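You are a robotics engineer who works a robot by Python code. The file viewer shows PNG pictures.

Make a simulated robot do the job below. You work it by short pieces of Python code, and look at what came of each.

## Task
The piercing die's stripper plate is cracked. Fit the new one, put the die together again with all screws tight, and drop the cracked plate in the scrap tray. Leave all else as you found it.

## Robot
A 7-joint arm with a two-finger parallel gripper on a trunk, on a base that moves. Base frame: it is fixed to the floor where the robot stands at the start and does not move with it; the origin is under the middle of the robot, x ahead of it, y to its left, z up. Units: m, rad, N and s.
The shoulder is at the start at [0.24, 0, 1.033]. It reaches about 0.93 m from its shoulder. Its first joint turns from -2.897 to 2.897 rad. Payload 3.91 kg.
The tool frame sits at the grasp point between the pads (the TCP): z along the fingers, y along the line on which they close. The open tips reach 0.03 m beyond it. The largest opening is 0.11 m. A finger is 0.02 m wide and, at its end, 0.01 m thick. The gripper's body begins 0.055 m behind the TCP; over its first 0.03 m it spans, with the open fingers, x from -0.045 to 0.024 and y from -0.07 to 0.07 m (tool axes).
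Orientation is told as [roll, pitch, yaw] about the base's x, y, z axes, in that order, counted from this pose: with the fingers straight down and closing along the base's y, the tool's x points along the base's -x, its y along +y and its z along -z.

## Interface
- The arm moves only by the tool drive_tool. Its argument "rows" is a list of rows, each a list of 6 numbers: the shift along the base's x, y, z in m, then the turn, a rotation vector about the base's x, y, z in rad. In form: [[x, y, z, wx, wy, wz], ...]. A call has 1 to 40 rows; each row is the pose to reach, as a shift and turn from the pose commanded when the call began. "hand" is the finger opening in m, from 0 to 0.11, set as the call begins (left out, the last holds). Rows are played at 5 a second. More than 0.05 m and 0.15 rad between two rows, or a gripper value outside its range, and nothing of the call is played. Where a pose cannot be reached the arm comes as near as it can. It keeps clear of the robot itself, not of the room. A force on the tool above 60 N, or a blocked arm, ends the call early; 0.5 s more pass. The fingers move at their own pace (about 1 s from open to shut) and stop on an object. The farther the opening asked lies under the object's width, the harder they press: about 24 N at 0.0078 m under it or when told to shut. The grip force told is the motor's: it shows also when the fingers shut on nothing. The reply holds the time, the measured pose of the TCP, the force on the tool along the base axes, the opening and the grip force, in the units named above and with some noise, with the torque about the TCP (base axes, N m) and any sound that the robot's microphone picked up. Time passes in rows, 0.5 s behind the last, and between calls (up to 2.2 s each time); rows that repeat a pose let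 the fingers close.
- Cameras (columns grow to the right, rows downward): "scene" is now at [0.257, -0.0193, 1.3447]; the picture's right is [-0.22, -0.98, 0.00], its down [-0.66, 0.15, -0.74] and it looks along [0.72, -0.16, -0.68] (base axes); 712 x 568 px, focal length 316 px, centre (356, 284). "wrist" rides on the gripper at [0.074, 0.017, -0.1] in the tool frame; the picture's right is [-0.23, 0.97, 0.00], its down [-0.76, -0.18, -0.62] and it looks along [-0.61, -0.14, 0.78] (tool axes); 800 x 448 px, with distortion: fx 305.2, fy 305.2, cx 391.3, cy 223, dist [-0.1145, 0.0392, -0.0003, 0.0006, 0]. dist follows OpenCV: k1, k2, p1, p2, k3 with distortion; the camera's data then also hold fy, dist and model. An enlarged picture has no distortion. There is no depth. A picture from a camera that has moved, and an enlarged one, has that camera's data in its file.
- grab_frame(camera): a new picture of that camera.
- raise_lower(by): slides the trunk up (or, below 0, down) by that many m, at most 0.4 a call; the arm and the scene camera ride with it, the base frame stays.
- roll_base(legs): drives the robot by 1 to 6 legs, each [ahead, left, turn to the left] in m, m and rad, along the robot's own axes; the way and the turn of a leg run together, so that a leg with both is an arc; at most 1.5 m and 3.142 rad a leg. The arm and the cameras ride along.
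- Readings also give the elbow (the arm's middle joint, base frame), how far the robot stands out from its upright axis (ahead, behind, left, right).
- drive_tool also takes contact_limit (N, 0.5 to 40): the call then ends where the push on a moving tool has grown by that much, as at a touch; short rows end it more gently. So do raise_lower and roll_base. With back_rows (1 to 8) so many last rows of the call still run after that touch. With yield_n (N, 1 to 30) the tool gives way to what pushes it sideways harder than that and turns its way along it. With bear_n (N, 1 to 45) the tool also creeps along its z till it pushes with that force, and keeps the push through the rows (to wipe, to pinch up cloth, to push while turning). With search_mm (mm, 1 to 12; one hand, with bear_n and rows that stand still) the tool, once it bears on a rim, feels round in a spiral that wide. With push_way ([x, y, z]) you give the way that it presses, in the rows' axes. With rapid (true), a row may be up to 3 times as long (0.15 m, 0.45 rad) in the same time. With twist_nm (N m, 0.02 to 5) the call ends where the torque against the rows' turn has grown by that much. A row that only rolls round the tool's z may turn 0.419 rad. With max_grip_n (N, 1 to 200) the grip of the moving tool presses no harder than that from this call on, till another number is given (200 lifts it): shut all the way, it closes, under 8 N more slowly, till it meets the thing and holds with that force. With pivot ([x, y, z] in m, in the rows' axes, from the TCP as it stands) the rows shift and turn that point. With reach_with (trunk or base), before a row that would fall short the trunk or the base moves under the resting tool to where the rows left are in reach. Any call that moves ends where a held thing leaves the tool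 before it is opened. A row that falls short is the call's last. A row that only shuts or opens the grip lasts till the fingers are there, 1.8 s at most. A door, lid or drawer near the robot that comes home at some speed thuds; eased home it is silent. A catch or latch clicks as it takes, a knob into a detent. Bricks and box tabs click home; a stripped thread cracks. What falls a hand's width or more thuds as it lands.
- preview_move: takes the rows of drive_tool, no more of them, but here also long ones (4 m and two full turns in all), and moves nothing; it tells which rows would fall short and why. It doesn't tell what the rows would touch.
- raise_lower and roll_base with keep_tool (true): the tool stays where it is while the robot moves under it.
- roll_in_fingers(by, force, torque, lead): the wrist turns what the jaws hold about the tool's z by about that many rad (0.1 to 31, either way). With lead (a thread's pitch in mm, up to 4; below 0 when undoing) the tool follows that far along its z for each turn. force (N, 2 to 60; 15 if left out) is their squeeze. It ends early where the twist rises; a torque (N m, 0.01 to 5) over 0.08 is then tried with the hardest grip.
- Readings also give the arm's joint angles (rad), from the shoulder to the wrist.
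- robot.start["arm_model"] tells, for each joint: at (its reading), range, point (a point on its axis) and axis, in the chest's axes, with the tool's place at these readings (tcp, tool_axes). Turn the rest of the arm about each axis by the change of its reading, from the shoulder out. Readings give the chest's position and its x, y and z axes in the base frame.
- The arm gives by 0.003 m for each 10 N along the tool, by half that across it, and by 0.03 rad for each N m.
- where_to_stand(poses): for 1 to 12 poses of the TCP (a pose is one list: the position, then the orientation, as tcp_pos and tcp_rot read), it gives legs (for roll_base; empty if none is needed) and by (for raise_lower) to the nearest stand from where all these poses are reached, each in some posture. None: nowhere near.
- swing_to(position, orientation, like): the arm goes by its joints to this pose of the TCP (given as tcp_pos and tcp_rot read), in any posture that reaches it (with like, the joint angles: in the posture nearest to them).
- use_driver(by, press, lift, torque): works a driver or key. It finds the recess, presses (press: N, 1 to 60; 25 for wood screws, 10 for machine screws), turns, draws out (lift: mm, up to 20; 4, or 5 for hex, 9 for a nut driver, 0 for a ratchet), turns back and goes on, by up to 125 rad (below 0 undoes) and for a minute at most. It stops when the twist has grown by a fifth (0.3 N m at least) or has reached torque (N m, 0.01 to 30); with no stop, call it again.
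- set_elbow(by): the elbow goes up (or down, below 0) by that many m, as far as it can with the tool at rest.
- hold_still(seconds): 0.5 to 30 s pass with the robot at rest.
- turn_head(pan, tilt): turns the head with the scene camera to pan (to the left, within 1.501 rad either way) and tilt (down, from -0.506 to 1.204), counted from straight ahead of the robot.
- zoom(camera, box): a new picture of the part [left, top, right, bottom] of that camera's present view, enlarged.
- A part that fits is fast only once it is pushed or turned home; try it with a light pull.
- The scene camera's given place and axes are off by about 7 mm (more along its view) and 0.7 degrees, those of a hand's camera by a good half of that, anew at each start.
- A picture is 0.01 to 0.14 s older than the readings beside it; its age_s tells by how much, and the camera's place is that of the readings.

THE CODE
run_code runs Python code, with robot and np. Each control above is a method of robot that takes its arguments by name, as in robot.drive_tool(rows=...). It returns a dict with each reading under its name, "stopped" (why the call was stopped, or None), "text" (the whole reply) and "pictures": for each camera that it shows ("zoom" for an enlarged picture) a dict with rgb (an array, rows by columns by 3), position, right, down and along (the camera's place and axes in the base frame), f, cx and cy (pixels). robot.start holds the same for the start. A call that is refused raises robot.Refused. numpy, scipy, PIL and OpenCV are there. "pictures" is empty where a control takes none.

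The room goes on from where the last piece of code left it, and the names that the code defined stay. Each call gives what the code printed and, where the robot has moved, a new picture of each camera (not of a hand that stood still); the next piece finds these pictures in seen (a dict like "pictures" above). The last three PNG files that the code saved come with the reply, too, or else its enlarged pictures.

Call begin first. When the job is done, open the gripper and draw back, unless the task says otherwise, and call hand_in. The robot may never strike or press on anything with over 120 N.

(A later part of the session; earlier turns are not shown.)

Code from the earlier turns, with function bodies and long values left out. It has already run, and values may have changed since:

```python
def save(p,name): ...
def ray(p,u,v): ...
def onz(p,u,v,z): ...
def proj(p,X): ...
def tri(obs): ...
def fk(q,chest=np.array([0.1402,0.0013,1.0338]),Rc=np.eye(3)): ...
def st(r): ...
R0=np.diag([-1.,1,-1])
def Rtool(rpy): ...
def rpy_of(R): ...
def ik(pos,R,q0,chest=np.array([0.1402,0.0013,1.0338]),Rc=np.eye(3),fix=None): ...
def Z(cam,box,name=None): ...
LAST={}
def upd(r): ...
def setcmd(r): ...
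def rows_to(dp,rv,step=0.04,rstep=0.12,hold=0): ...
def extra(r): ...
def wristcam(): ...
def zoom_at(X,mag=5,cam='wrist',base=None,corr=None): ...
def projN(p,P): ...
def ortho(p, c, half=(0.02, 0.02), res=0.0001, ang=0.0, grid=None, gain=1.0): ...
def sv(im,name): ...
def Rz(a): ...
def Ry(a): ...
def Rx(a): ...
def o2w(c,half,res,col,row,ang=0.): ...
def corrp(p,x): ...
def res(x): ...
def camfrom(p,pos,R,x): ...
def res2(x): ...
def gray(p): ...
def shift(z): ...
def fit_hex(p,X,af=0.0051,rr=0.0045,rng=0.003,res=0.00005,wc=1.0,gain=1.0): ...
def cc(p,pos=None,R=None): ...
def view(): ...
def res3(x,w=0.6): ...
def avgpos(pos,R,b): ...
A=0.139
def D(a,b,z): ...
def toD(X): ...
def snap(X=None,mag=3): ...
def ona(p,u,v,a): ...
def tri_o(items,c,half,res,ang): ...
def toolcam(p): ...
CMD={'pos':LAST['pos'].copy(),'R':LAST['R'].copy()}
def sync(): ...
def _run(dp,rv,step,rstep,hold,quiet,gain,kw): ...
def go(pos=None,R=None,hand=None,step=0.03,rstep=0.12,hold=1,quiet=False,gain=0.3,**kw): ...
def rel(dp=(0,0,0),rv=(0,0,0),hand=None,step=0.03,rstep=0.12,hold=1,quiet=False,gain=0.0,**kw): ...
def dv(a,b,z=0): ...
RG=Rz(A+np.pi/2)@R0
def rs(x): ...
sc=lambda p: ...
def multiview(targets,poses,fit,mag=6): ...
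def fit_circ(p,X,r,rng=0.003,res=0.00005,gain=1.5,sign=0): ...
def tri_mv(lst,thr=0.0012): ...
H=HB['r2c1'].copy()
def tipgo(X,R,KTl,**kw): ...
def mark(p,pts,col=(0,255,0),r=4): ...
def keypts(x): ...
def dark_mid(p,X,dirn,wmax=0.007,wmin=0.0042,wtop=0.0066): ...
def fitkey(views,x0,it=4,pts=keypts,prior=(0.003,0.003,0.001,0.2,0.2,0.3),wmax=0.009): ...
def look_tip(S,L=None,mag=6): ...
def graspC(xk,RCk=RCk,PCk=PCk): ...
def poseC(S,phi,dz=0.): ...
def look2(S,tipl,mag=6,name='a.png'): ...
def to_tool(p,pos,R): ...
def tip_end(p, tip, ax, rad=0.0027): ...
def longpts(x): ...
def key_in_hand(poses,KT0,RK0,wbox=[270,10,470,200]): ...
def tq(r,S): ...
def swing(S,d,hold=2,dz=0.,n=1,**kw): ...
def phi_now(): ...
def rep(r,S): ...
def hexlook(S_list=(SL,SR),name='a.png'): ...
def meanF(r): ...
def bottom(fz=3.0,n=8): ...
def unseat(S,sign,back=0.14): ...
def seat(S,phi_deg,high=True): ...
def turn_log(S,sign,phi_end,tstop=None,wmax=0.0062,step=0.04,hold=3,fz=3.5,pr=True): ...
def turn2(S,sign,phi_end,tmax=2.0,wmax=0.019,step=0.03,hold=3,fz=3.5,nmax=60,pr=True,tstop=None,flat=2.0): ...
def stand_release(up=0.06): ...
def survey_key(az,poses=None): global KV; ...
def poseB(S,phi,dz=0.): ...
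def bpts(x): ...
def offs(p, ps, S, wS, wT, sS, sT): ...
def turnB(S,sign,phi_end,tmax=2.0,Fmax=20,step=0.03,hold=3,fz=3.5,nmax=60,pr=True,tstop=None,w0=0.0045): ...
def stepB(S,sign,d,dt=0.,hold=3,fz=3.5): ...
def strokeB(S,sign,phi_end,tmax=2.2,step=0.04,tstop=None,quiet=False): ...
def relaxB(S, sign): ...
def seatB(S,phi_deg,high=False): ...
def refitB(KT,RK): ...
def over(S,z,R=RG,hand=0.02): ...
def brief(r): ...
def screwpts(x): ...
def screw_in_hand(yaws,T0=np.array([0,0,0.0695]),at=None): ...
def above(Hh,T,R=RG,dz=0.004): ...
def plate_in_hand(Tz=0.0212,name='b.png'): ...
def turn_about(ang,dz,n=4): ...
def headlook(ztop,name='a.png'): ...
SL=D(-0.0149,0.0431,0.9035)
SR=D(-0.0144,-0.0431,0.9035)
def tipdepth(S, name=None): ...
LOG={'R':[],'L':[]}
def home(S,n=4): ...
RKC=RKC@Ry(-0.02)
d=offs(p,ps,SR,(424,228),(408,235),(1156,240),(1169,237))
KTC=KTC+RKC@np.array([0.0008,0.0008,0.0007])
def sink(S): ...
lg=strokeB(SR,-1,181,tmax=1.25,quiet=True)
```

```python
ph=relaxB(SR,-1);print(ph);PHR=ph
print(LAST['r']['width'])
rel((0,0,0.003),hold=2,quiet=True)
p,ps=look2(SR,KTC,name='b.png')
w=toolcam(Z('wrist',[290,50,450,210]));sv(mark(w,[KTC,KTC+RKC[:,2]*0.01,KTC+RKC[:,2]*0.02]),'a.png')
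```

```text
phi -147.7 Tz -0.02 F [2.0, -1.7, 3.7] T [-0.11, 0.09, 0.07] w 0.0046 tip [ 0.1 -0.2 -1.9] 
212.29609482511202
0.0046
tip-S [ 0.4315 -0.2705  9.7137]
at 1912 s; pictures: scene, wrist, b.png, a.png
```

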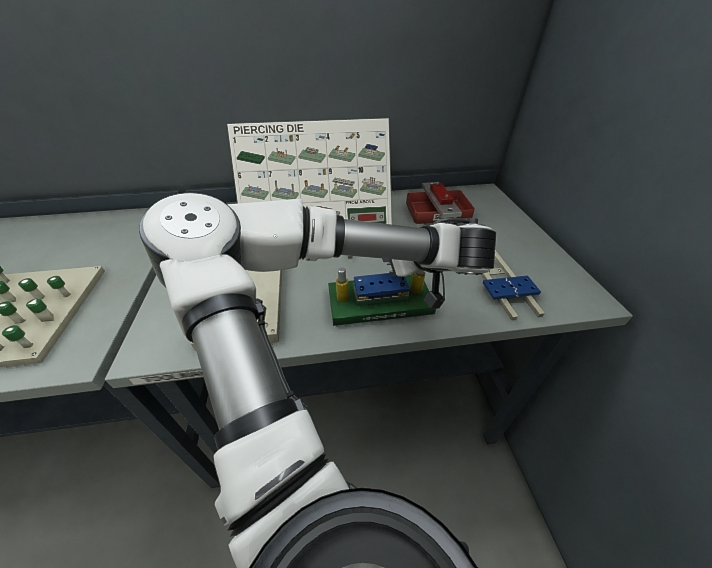

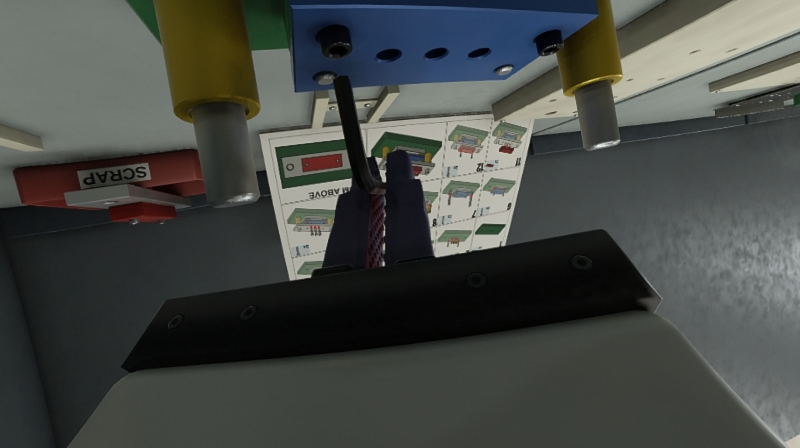

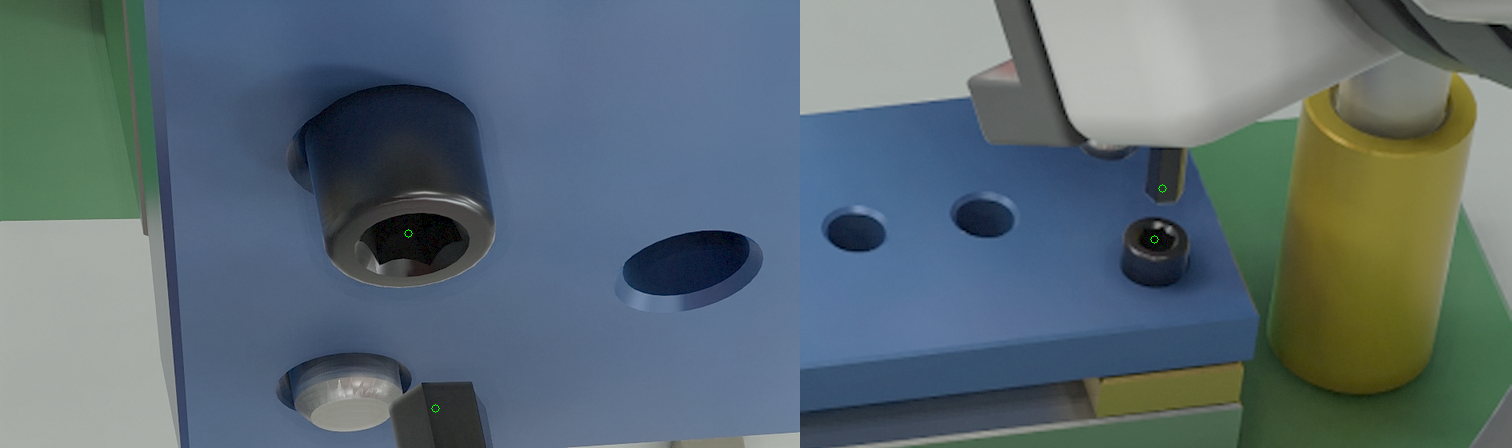

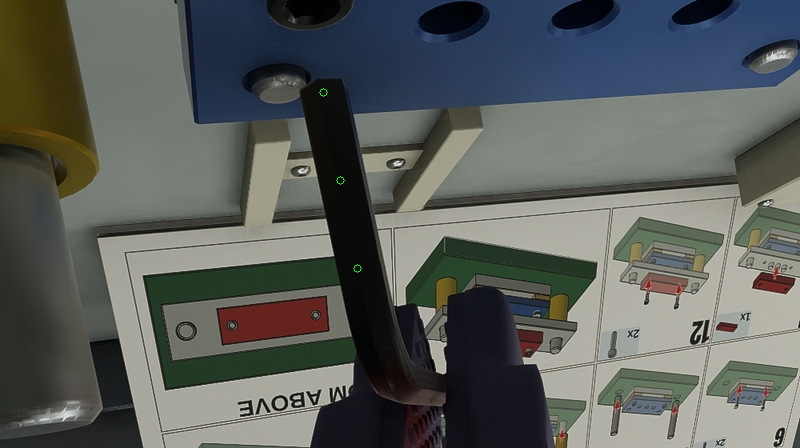

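```python
def hover(S,phi_deg,high=False):
    ph=np.radians(phi_deg)
    if high:
        tip=CMD['pos']+CMD['R']@KTC
        if tip[2]<0.97: rel((0,0,0.972-tip[2]),quiet=True,step=0.01)
        go(*poseC(S,ph,0.07),quiet=True)
        go(*poseC(S,ph,0.02),step=0.006,quiet=True,contact_limit=5)
    else:
        r=swing(S,ph-np.radians(phi_now()%360),n=14,hold=1,contact_limit=6)
        if r['stopped']: print(r['stopped']);return
        go(*poseC(S,ph,0.008),step=0.01,rstep=0.1,quiet=True)
    go(*poseC(S,ph,0.003),step=0.003,contact_limit=3,quiet=True,hold=2)
    return look2(S,KTC)
p,ps=hover(SL,176,True);print(LAST['q'])
```

```text
tip-S [0.9467 0.809  3.3676]
[-1.171  1.695  1.504  2.314  2.346  1.148  1.843]
at 1919 s; pictures: scene, wrist, a.png
```

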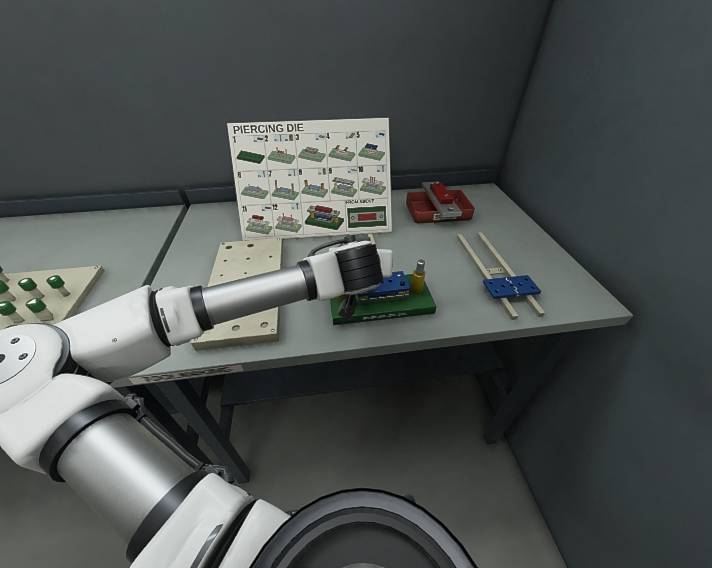

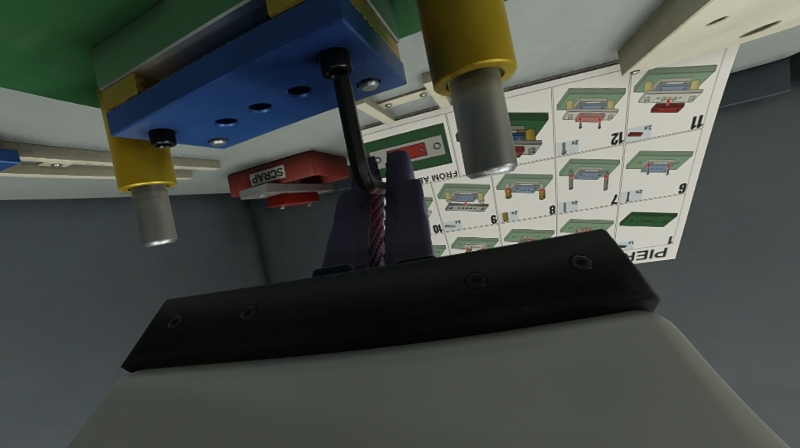

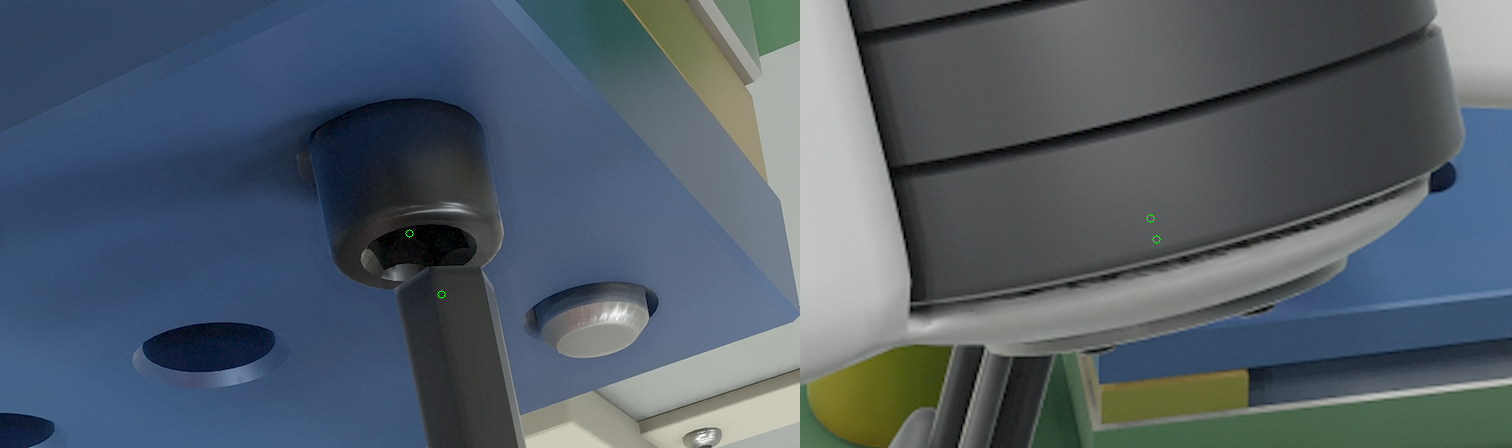

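```python
rel((0,-0.0011,0),hold=3)
z=sink(SL)
p,ps=look2(SL,KTC)
```

```text
t 1920.2 D [0.0191 0.0347 0.948 ] rot [0.004, -0.959, -0.075] err [ 1.  -1.   0.1] F [0.7, -0.2, -0.6] T [0.0, 0.0, -0.03] w 0.0046 g 23.9 stop None
   ! mean force: [0.1, 0.04, -0.19]
bottom 1 [ 1.07 -0.12  2.95] [ 0.7025 -0.0112  0.9417]
home: tip [ 0.  -0.9 -2.6] [-1.58  0.14  4.72]
tip-S [ 0.0179 -0.8781 -2.6228]
at 1929 s; pictures: scene, wrist, a.png
```

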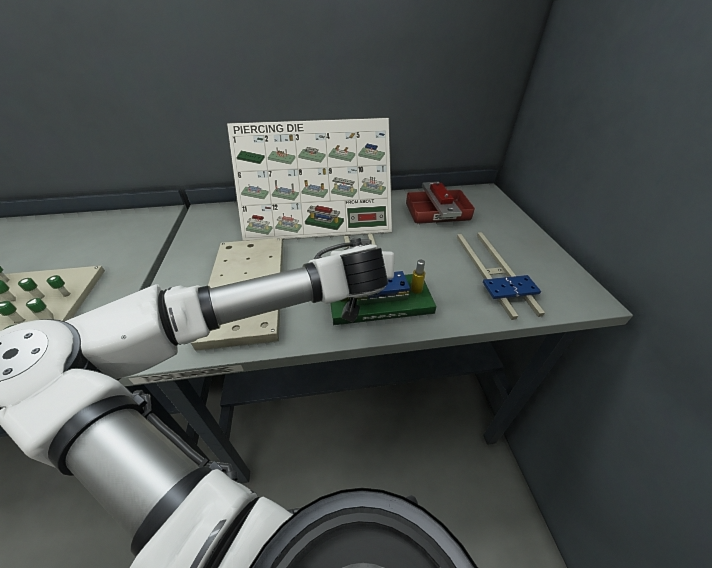

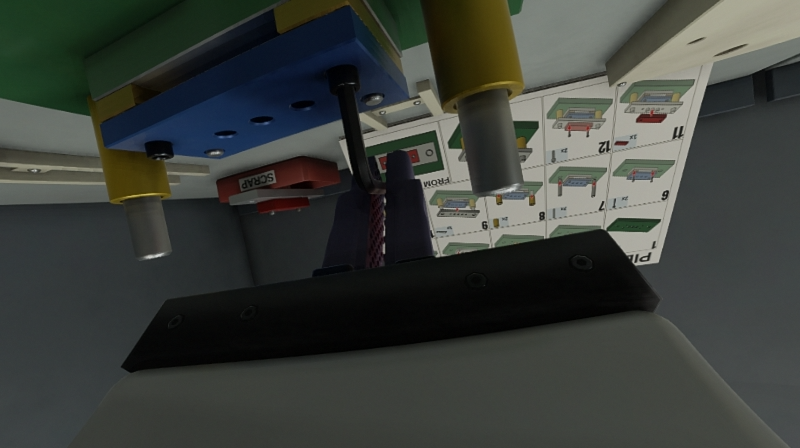

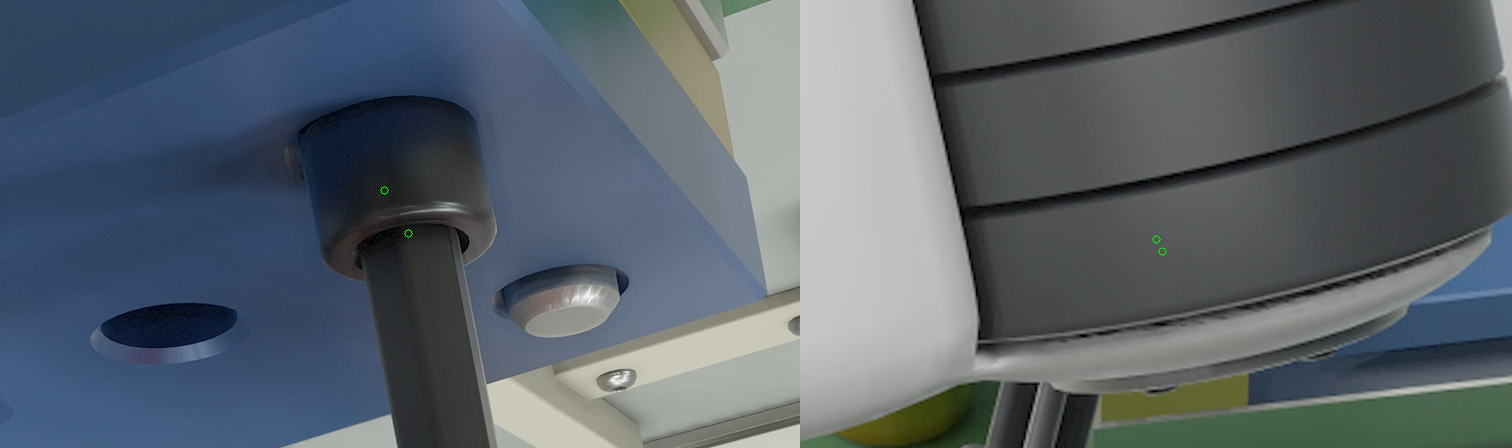

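```python
lg=strokeB(SL,-1,139,tmax=1.3,quiet=True);LOG['L'].append(lg)
print(LAST['q'])
ph=relaxB(SL,-1);print(ph)
p,ps=hover(SL,ph+61.5)
```

```text
[(176.1, 0.02, 0), (174.0, -0.02, -1), (171.5, 0.03, 1), (169.2, 0.08, 0), (167.1, 0.13, -1), (164.7, 0.09, -1), (162.5, 0.13, -1), (160.1, 0.12, 0), (157.8, 0.12, -1), (155.9, 0.09, -1), (153.4, 0.1, 1), (150.9, 0.08, 1), (148.8, 0.18, 0), (146.3, 0.11, 0), (143.9, 0.14, 1), (142.1, 0.13, 2), (139.6, 0.09, 0), (137.4, 0.1, 0)]
[-1.302  1.796  1.597  2.175  1.604  0.469  2.889]
phi 141.7 Tz 0.01 F [0.5, -0.2, 2.0] T [0.04, 0.07, 0.0] w 0.0046 tip [ 1.4 -1.8 -2.5] 
141.72017864424848
tip-S [-0.4933  0.8482  2.8793]
at 1949 s; pictures: scene, wrist, a.png
```

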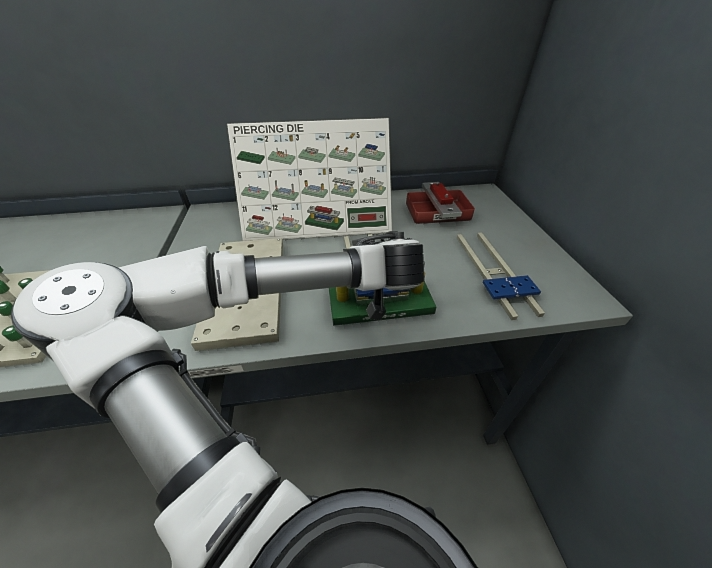

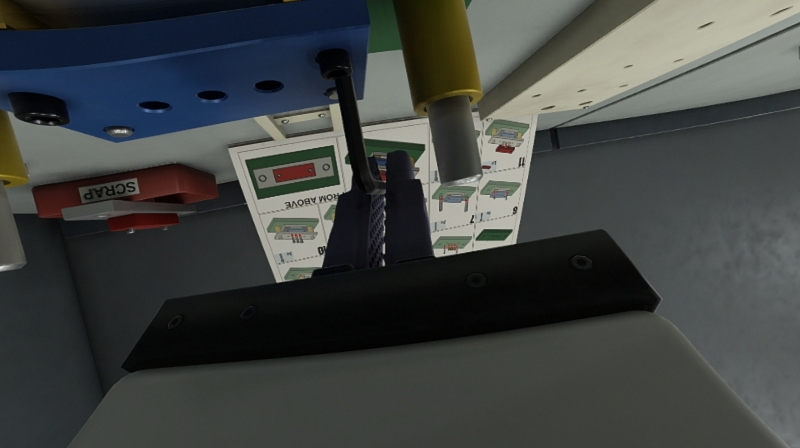

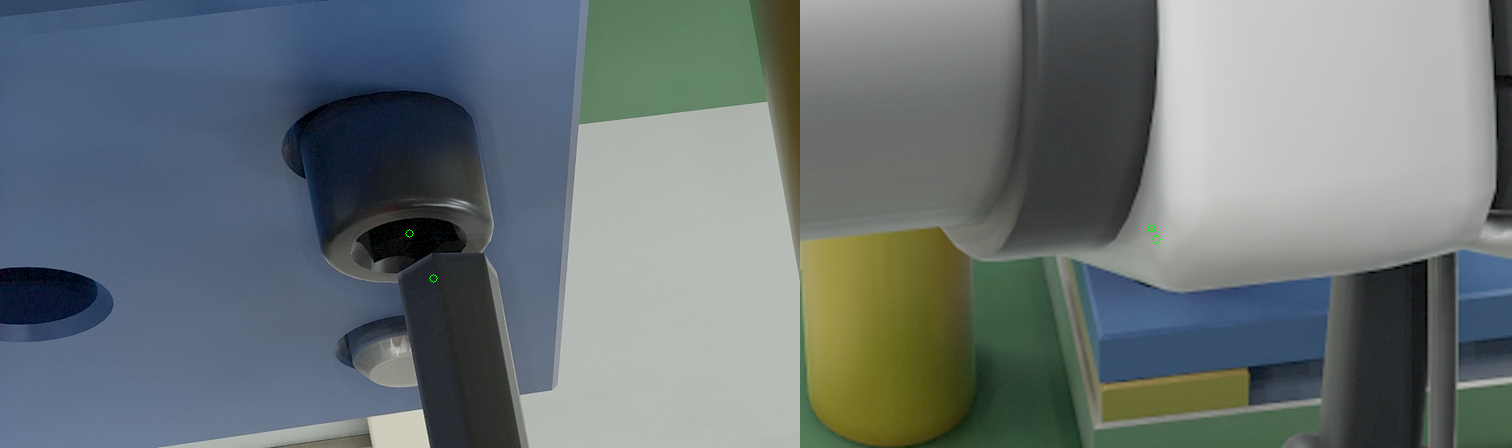

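```python
def side(mm): 
    Rkey=CMD['R']@RKC; return rel(Rkey[:,1]*mm/1000,hold=3,quiet=True)   # + = to the picture's left
KTC=KTC+RKC@np.array([0,-0.0006,-0.0002])
side(1.85)
z=sink(SL)
p,ps=look2(SL,KTC,name='b.png')
if z<-2.2:
    lg=strokeB(SL,-1,140,tmax=1.3,quiet=True);LOG['L'].append(lg)
    ph=relaxB(SL,-1);print(ph)
    p,ps=hover(SL,ph+61.5)
```

```text
bottom 2 [2.47 0.95 3.18] [0.6993 0.0045 0.9452]
home: tip [ 1.1 -0.6 -2.6] [1.05 0.18 1.5 ]
tip-S [ 1.1441 -0.6383 -2.6188]
[(203.2, -0.02, 0), (201.3, -0.0, 0), (198.8, 0.08, 1), (196.8, 0.07, -1), (194.3, 0.18, 1), (192.1, 0.16, 1), (189.7, 0.17, 1), (187.4, 0.18, 0), (185.1, 0.17, 0), (183.0, 0.2, 0), (180.9, 0.17, 0), (178.5, 0.2, 1), (176.1, 0.24, 2), (173.9, 0.2, 2), (171.6, 0.25, 1), (169.5, 0.23, 0), (167.3, 0.18, 2), (165.0, 0.18, 1), (162.6, 0.27, 3), (160.1, 0.33, 3), (157.8, 0.29, 4), (155.6, 0.22, 2), (153.3, 0.28, 1), (150.9, 0.2, 2), (148.7, 0.26, 1), (146.5, 0.26, 1), (144.4, 0.26, 0), (142.0, 0.29, -2), (139.6, 0.35, -2)]
phi 144.9 Tz 0.05 F [0.0, 0.2, 3.4] T [0.04, 0.08, 0.04] w 0.0042 tip [ 0.2 -1.9 -3.7] 
144.94519375827522
tip-S [ 0.3765 -0.6753  3.0492]
at 1989 s; pictures: scene, wrist, b.png, a.png
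```

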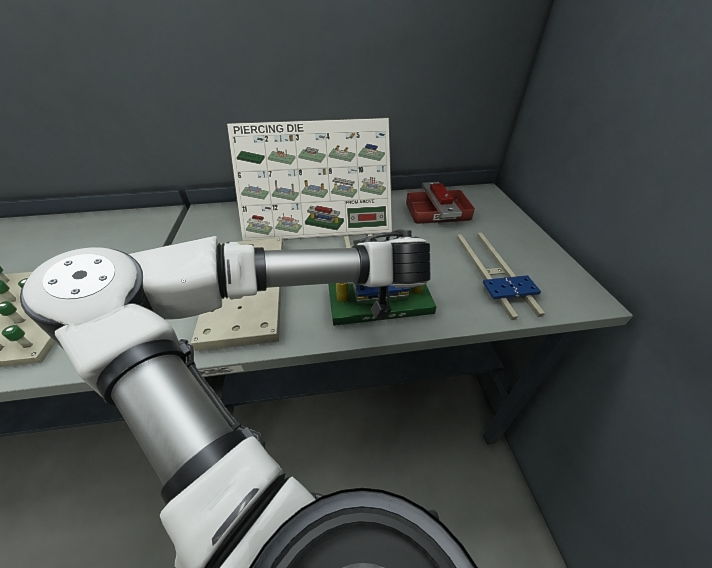

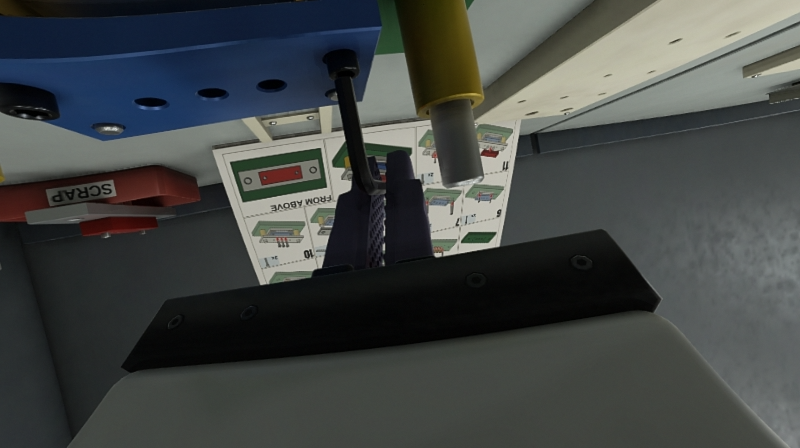

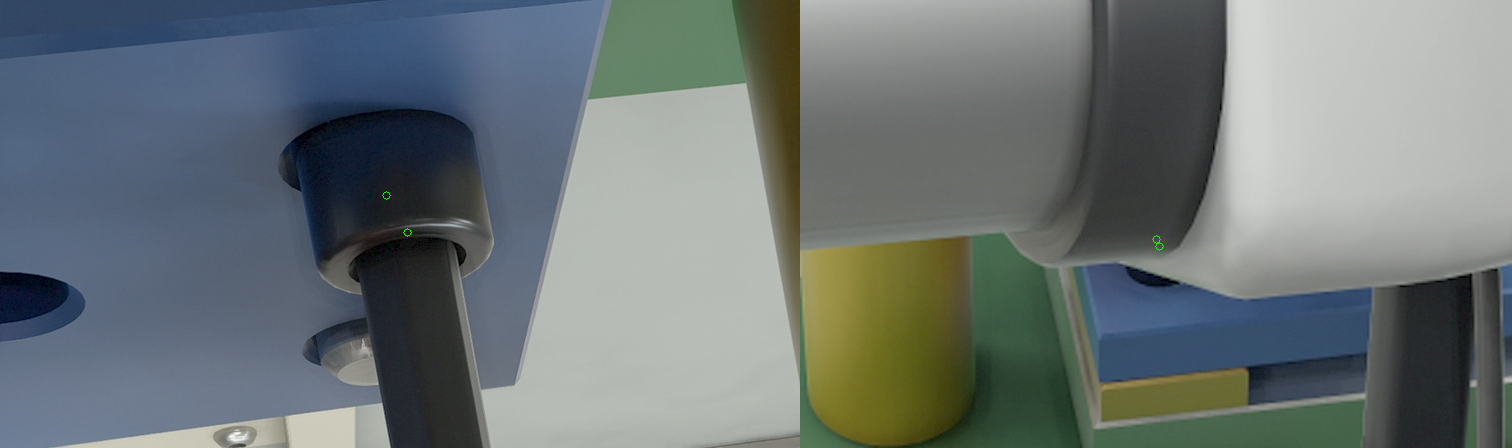

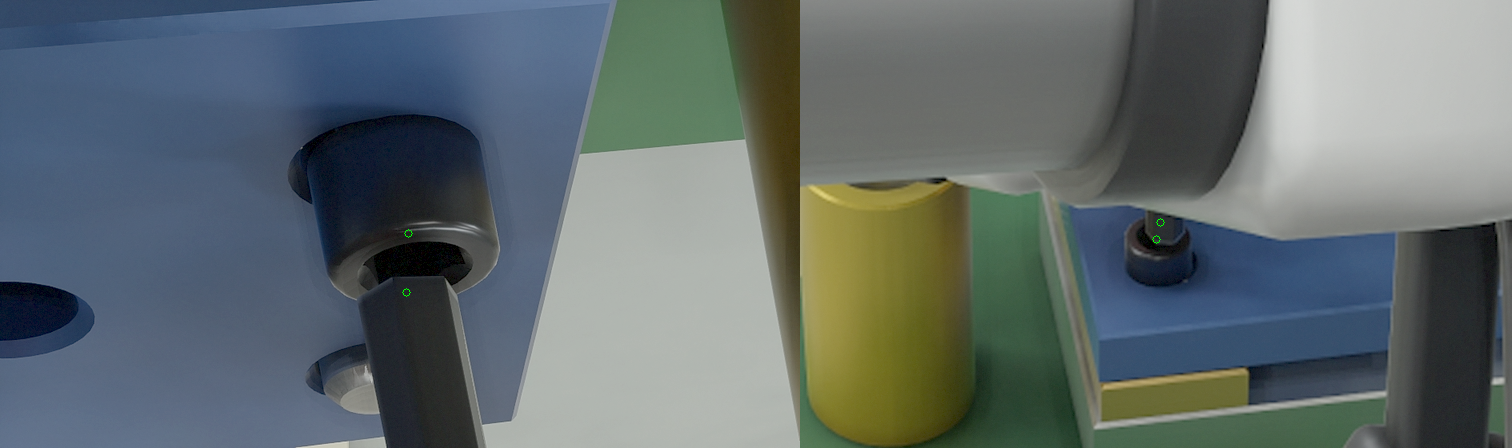

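```python
d=offs(p,ps,SL,(415,267),(408,297),(1158,240),(1164,234))
rel((-d[0],-d[1],0),hold=3,quiet=True)
z=sink(SL)
p,ps=look2(SL,KTC,name='b.png')
if z<-2.2:
    lg=strokeB(SL,-1,140,tmax=1.3,quiet=True);LOG['L'].append(lg)
    ph=relaxB(SL,-1);print(ph)
    p,ps=hover(SL,ph+61.5)
```

```text
tip-S (die) mm [-0.89 -0.77  1.97] [0.0, 0.0]
bottom 1 [0.8  1.92 2.57] [0.6995 0.0069 0.9414]
home: tip [ 1.5  0.2 -2.7] [0.22 0.71 5.09]
tip-S [ 1.5229  0.2414 -2.6913]
[(206.8, -0.01, 0), (204.1, -0.01, 0), (202.3, 0.08, 1), (200.3, 0.27, 1), (198.1, 0.36, 2), (196.0, 0.32, 2), (193.4, 0.33, 1), (191.0, 0.35, 1), (189.1, 0.39, 1), (186.2, 0.37, 2), (184.4, 0.36, 1), (182.0, 0.33, 2), (180.0, 0.39, 2), (177.2, 0.34, 3), (175.2, 0.33, 2), (172.8, 0.38, 2), (170.8, 0.41, 2), (168.3, 0.42, 3), (166.0, 0.47, 3), (163.9, 0.48, 2), (161.4, 0.45, 2), (159.4, 0.44, 3), (157.0, 0.42, 2), (154.5, 0.43, 1), (152.4, 0.51, 2), (150.2, 0.44, 1), (147.7, 0.5, 2), (145.5, 0.43, 2), (143.3, 0.51, 2), (140.9, 0.51, 0), (138.6, 0.49, 0)]
phi 144.5 Tz 0.00 F [-0.4, 0.7, 3.2] T [0.1, 0.13, -0.01] w 0.0046 tip [ 0.1 -2.1 -3.9] 
144.5032795203516
tip-S [-1.1791  1.2391  3.0953]
at 2031 s; pictures: scene, wrist, b.png, a.png
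```

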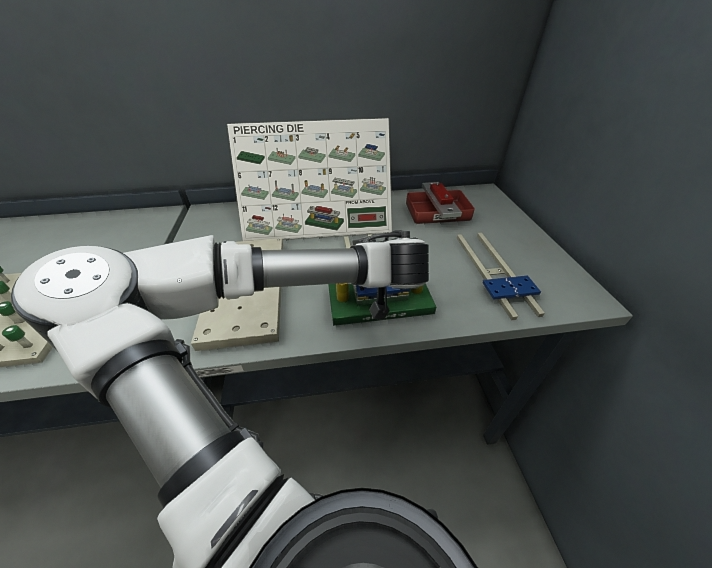

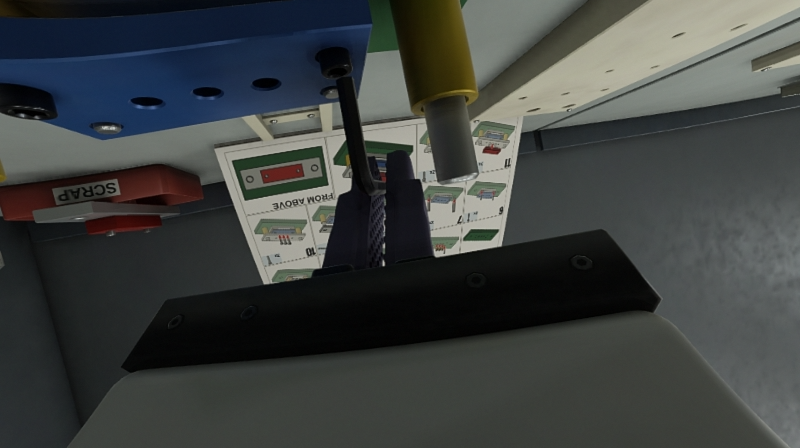

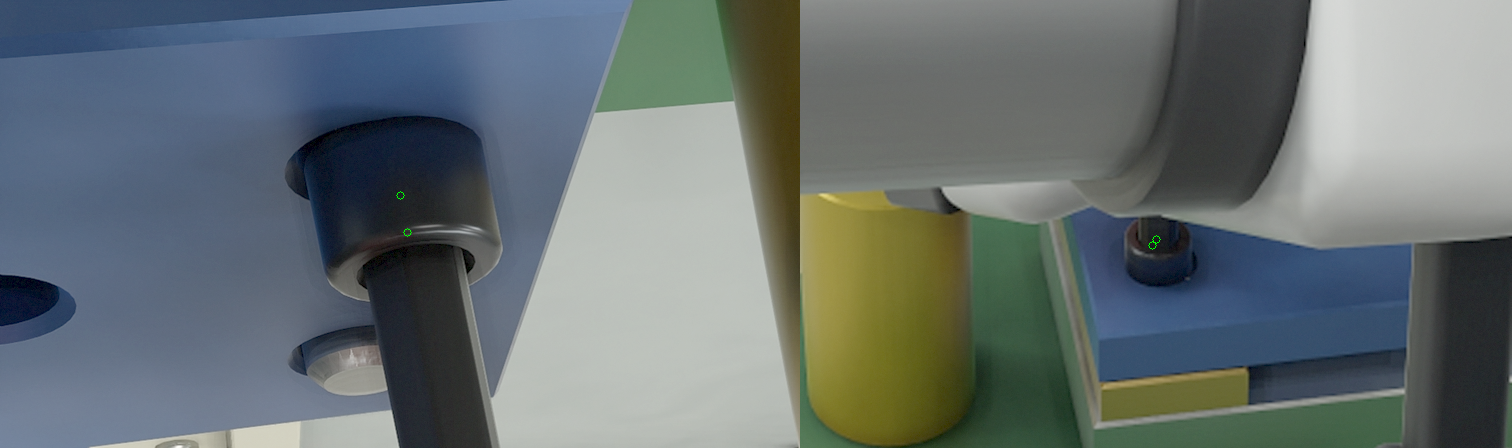

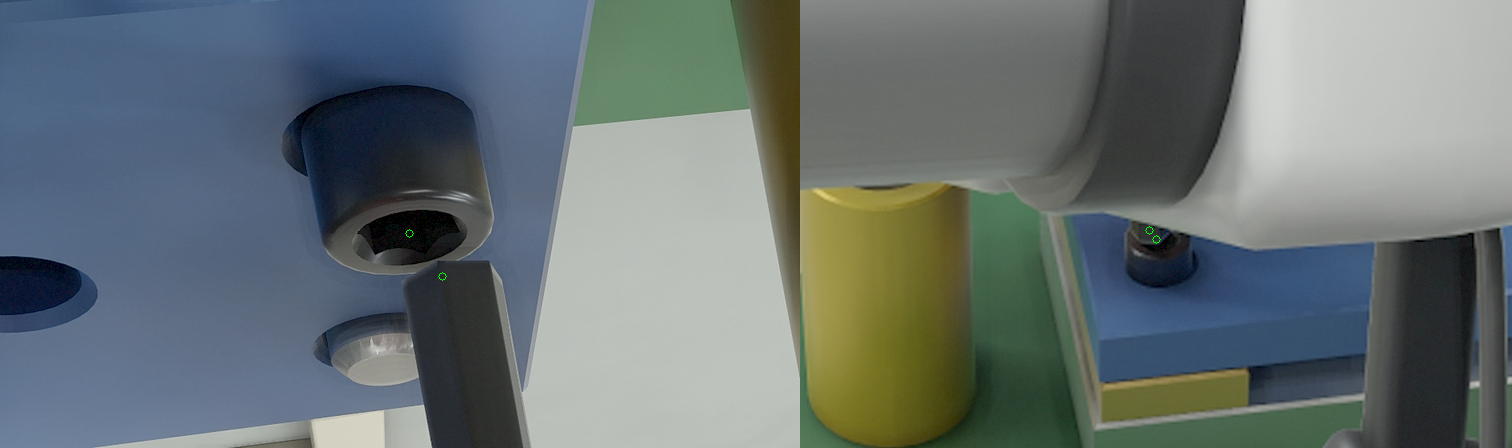

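```python
d=offs(p,ps,SL,(409,237),(453,282),(1158,240),(1153,235))
rel((-d[0],-d[1],0),hold=3,quiet=True)
z=sink(SL)
p,ps=look2(SL,KTC,name='b.png')
if z<-2.2:
    lg=strokeB(SL,-1,140,tmax=1.3,quiet=True);LOG['L'].append(lg)
    p,ps=look2(SL,KTC)
```

```text
tip-S (die) mm [-3.52  1.45  4.32] [0.0001, 0.0001]
bottom 1 [-1.34  0.71  2.51] [0.7002 0.0051 0.9445]
home: tip [ 1.4  0.  -3.5] [-0.44 -0.43 -0.28]
tip-S [ 1.4456  0.018  -3.4991]
limit
[(205.9, 0.03, 0), (203.8, 0.02, 0), (201.3, 0.11, 0), (199.5, 0.34, 1), (197.5, 0.6, 3), (195.5, 0.54, 3), (193.2, 0.54, 4), (190.8, 0.44, 4), (188.6, 0.62, 3), (186.2, 0.61, 3), (184.0, 0.61, 3), (181.7, 0.54, 2), (179.6, 0.59, 1), (177.1, 0.66, 1), (175.0, 0.61, 1), (172.4, 0.65, 2), (170.5, 0.67, 1), (167.9, 0.7, 1), (166.0, 0.67, 2), (163.6, 0.55, 1), (161.3, 0.71, 2), (159.3, 0.72, 4), (156.7, 0.64, 3), (154.7, 0.72, 3), (152.2, 0.77, 2), (149.8, 0.73, 2), (147.4, 0.68, 0), (145.4, 0.86, 3), (145.1, 0.98, 4), (144.2, 1.06, 4), (143.9, 1.04, 4), (143.8, 1.11, 5), (143.6, 1.15, 7), (143.0, 1.24, 7), (143.1, 1.2, 8), (142.6, 1.46, 10)]
tip-S [ 3.272   2.2459 -2.4455]
at 2066 s; pictures: scene, wrist, b.png, a.png
```

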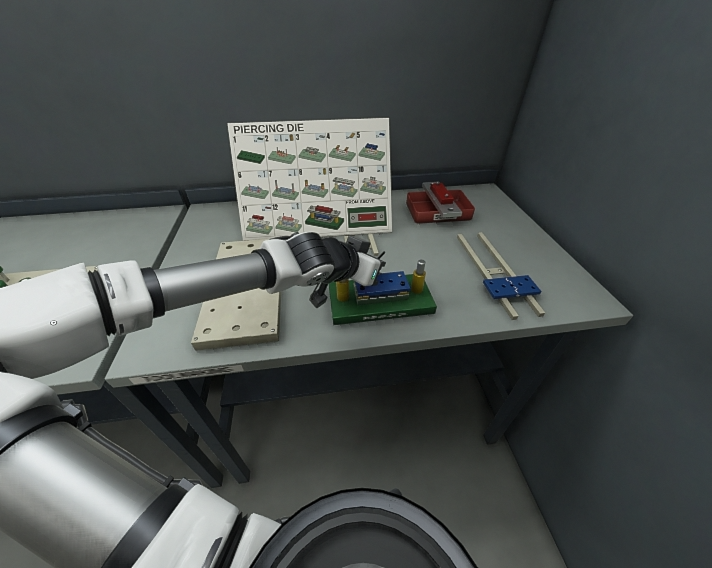

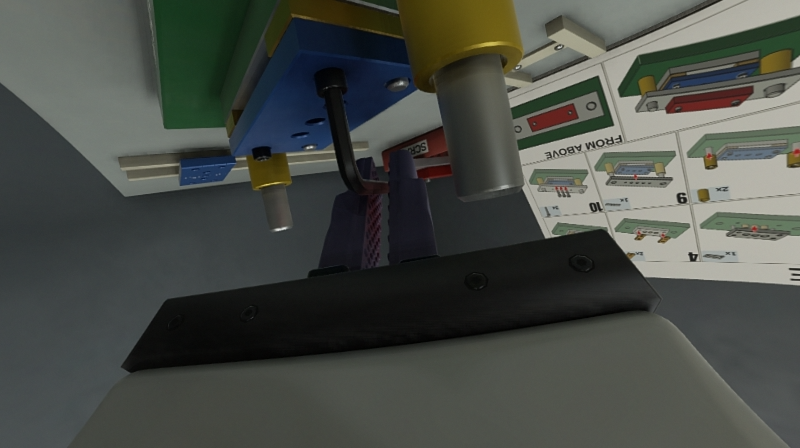

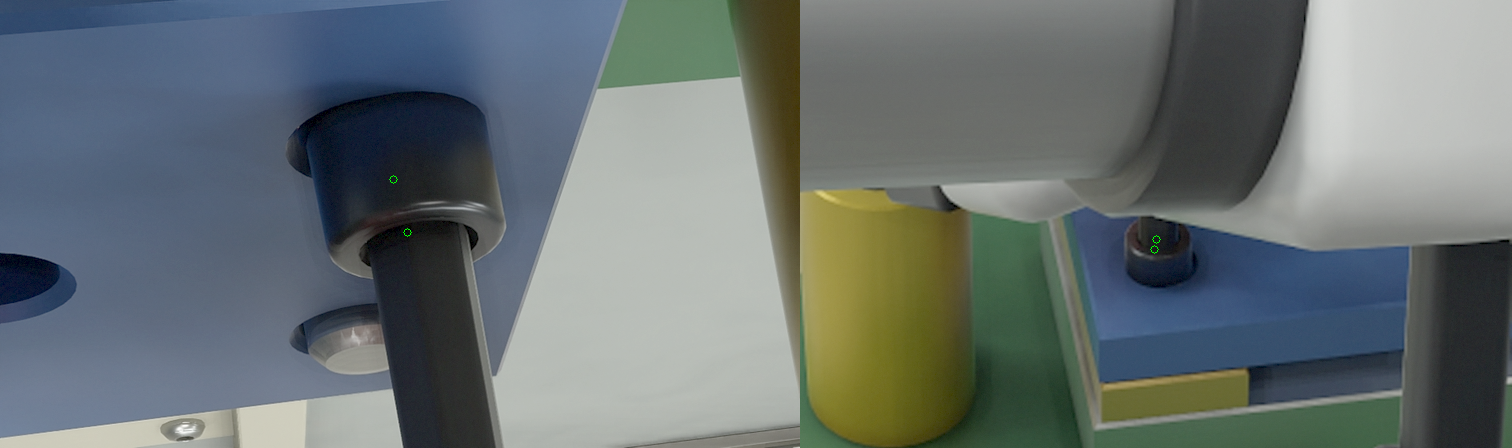

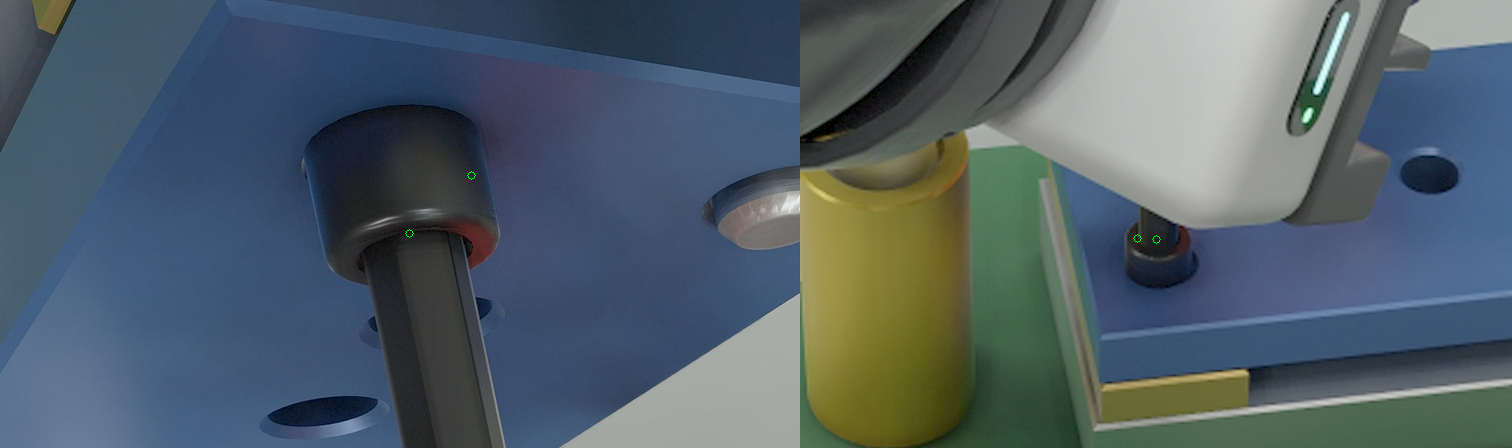

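```python
ph=relaxB(SL,-1);print(ph);PHL=ph
print(LAST['r']['width'],LAST['q'])
rel((0,0,0.003),hold=2,quiet=True)
p,ps=look2(SL,KTC,name='b.png')
rel((0,0,0.08),step=0.01,quiet=True)
go(*poseC(SL,np.radians(200),0.11),quiet=True)
go(D(-0.06,0.10,1.06),RG,quiet=True)
print(LAST['q'])
upd(robot.roll_base(legs=[[0.06,0,0]]));sync();print(LAST['r']['robot x, y, heading'])
xb,Rb,LT=refitB(KTC,RKC)
print(xb[:3],Rb,LT)
```

```text
phi 154.4 Tz -0.03 F [-0.6, -0.5, 2.7] T [0.03, 0.11, 0.0] w 0.0043 tip [ 0.8 -2.1 -2.5] 
154.36212373431547
0.0043 [-1.279  1.833  1.573  2.26   2.11   0.644  2.194]
tip-S [1.2575 0.2362 8.2017]
[-1.075  1.868  1.164  1.827  1.159  1.866  0.557]
[0.0033, 0.0012, -0.001]
n 34 rms mm 0.3503128807677771
[-0.0003  0.0001  0.0002] [[ 0.9994 -0.0285 -0.02  ]
 [ 0.0284  0.9996 -0.0034]
 [ 0.0201  0.0028  0.9998]] [-0.2, -2.1, 0.1, -0.9]
long tip [-0.0248  0.0024  0.0532] [0.7 1.3 1.2]
[ 0.0531 -0.0003 -0.0039] [[ 0.5529 -0.0185 -0.833 ]
 [-0.0284 -0.9996  0.0034]
 [-0.8327  0.0218 -0.5532]] [-0.0241  0.0024  0.0522]
at 2094 s; pictures: scene, wrist, b.png, a.png
```

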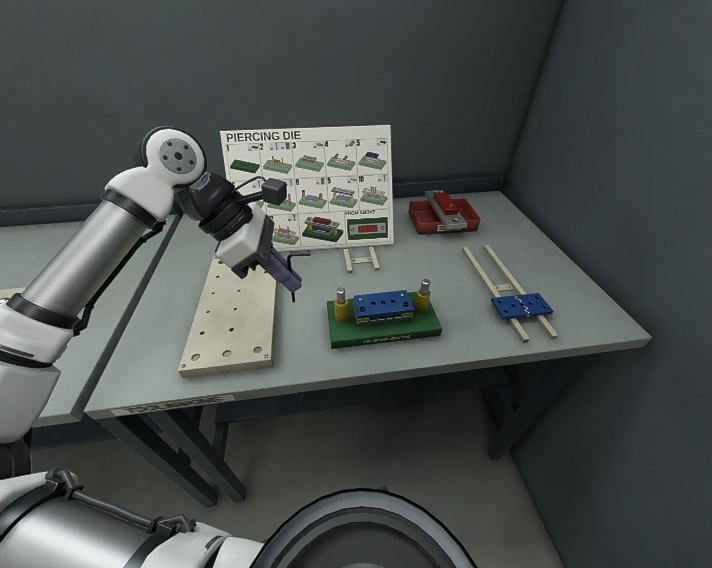

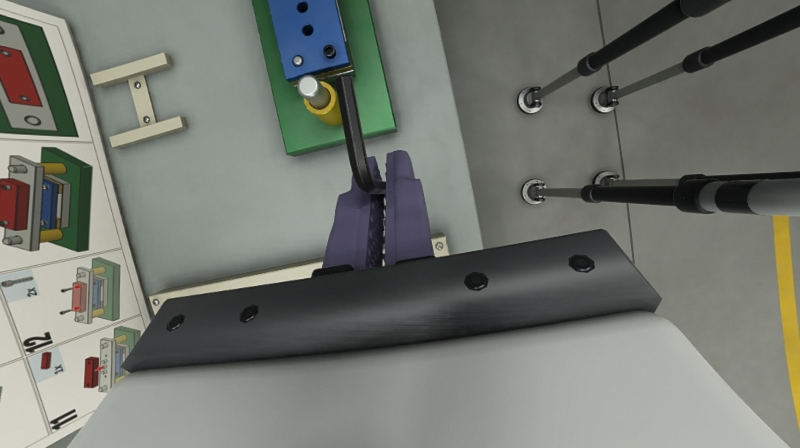

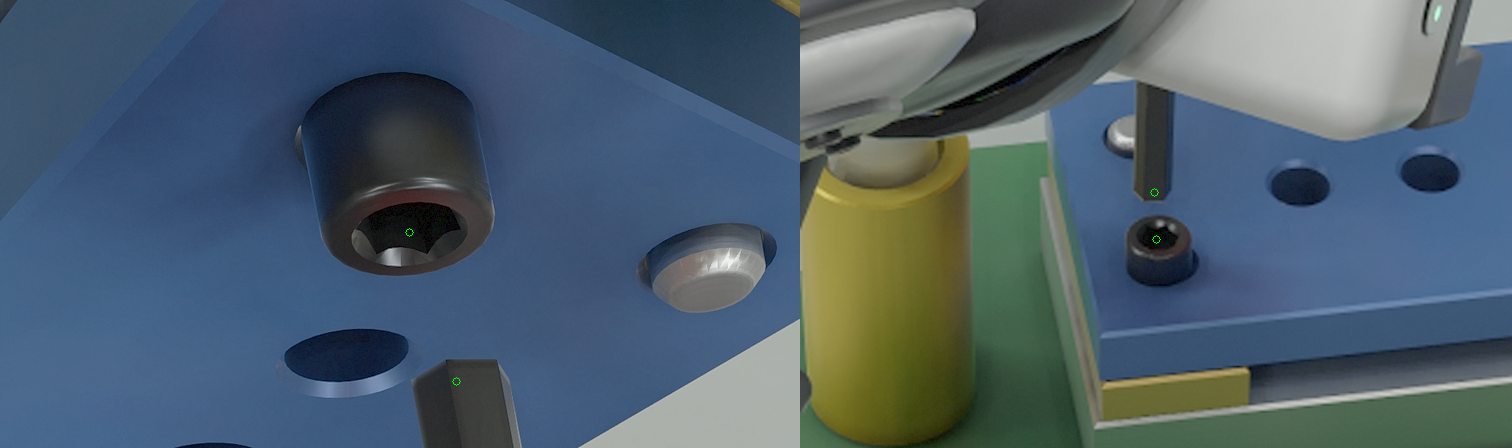

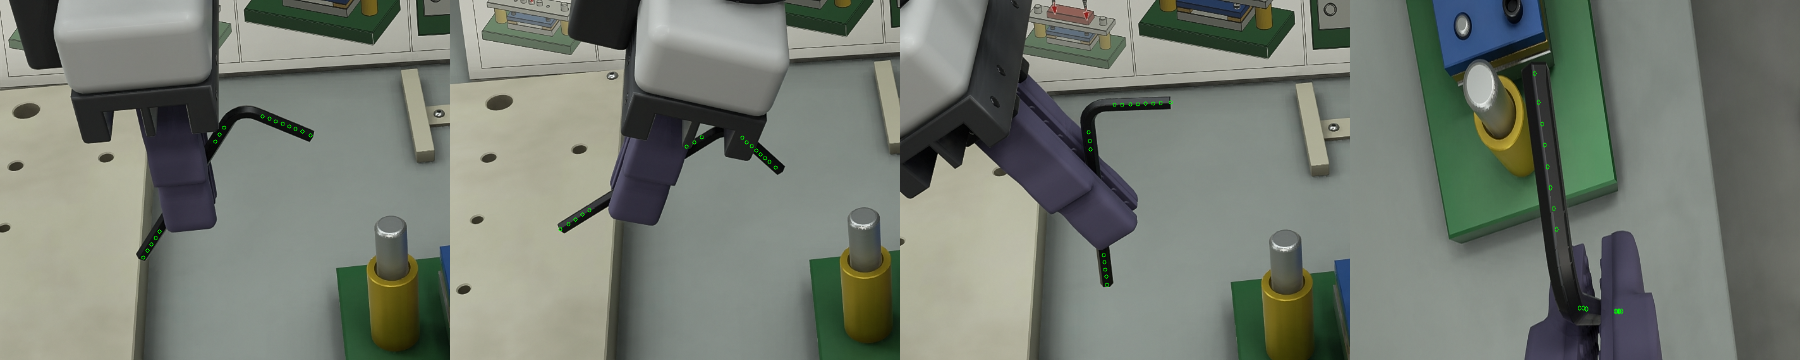

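```python
c_,s_=0.553,0.8332
Rb0=np.array([[c_,0,-s_],[0,-1,0],[-s_,0,-c_]])
KTC=np.array([LT[0],0.0005,LT[2]]);RKC=np.array([-Rb0[:,2],Rb0[:,1],Rb0[:,0]]).T
go(D(0.0,0.25,1.04),Rz(A+0.8*np.pi)@R0,quiet=True)
go(*poseC(H,A,0.09),quiet=True)
go(*poseC(H,A,0.02),step=0.012,quiet=True)
go(*poseC(H,A,0.003),step=0.003,contact_limit=3,hold=2)
p,ps=look2(H,KTC)
```

```text
t 2102.2 D [0.048  0.3555 0.9249] rot [0.001, 0.58, -2.996] err [-0.3  0.2  0. ] F [-0.1, -0.3, -0.8] T [-0.02, 0.02, 0.01] w 0.0043 g 24.3 stop None
   ! mean force: [0.21, -0.1, -0.32]
tip-S [0.1508 1.1224 2.9687]
at 2102 s; pictures: scene, wrist, a.png
```

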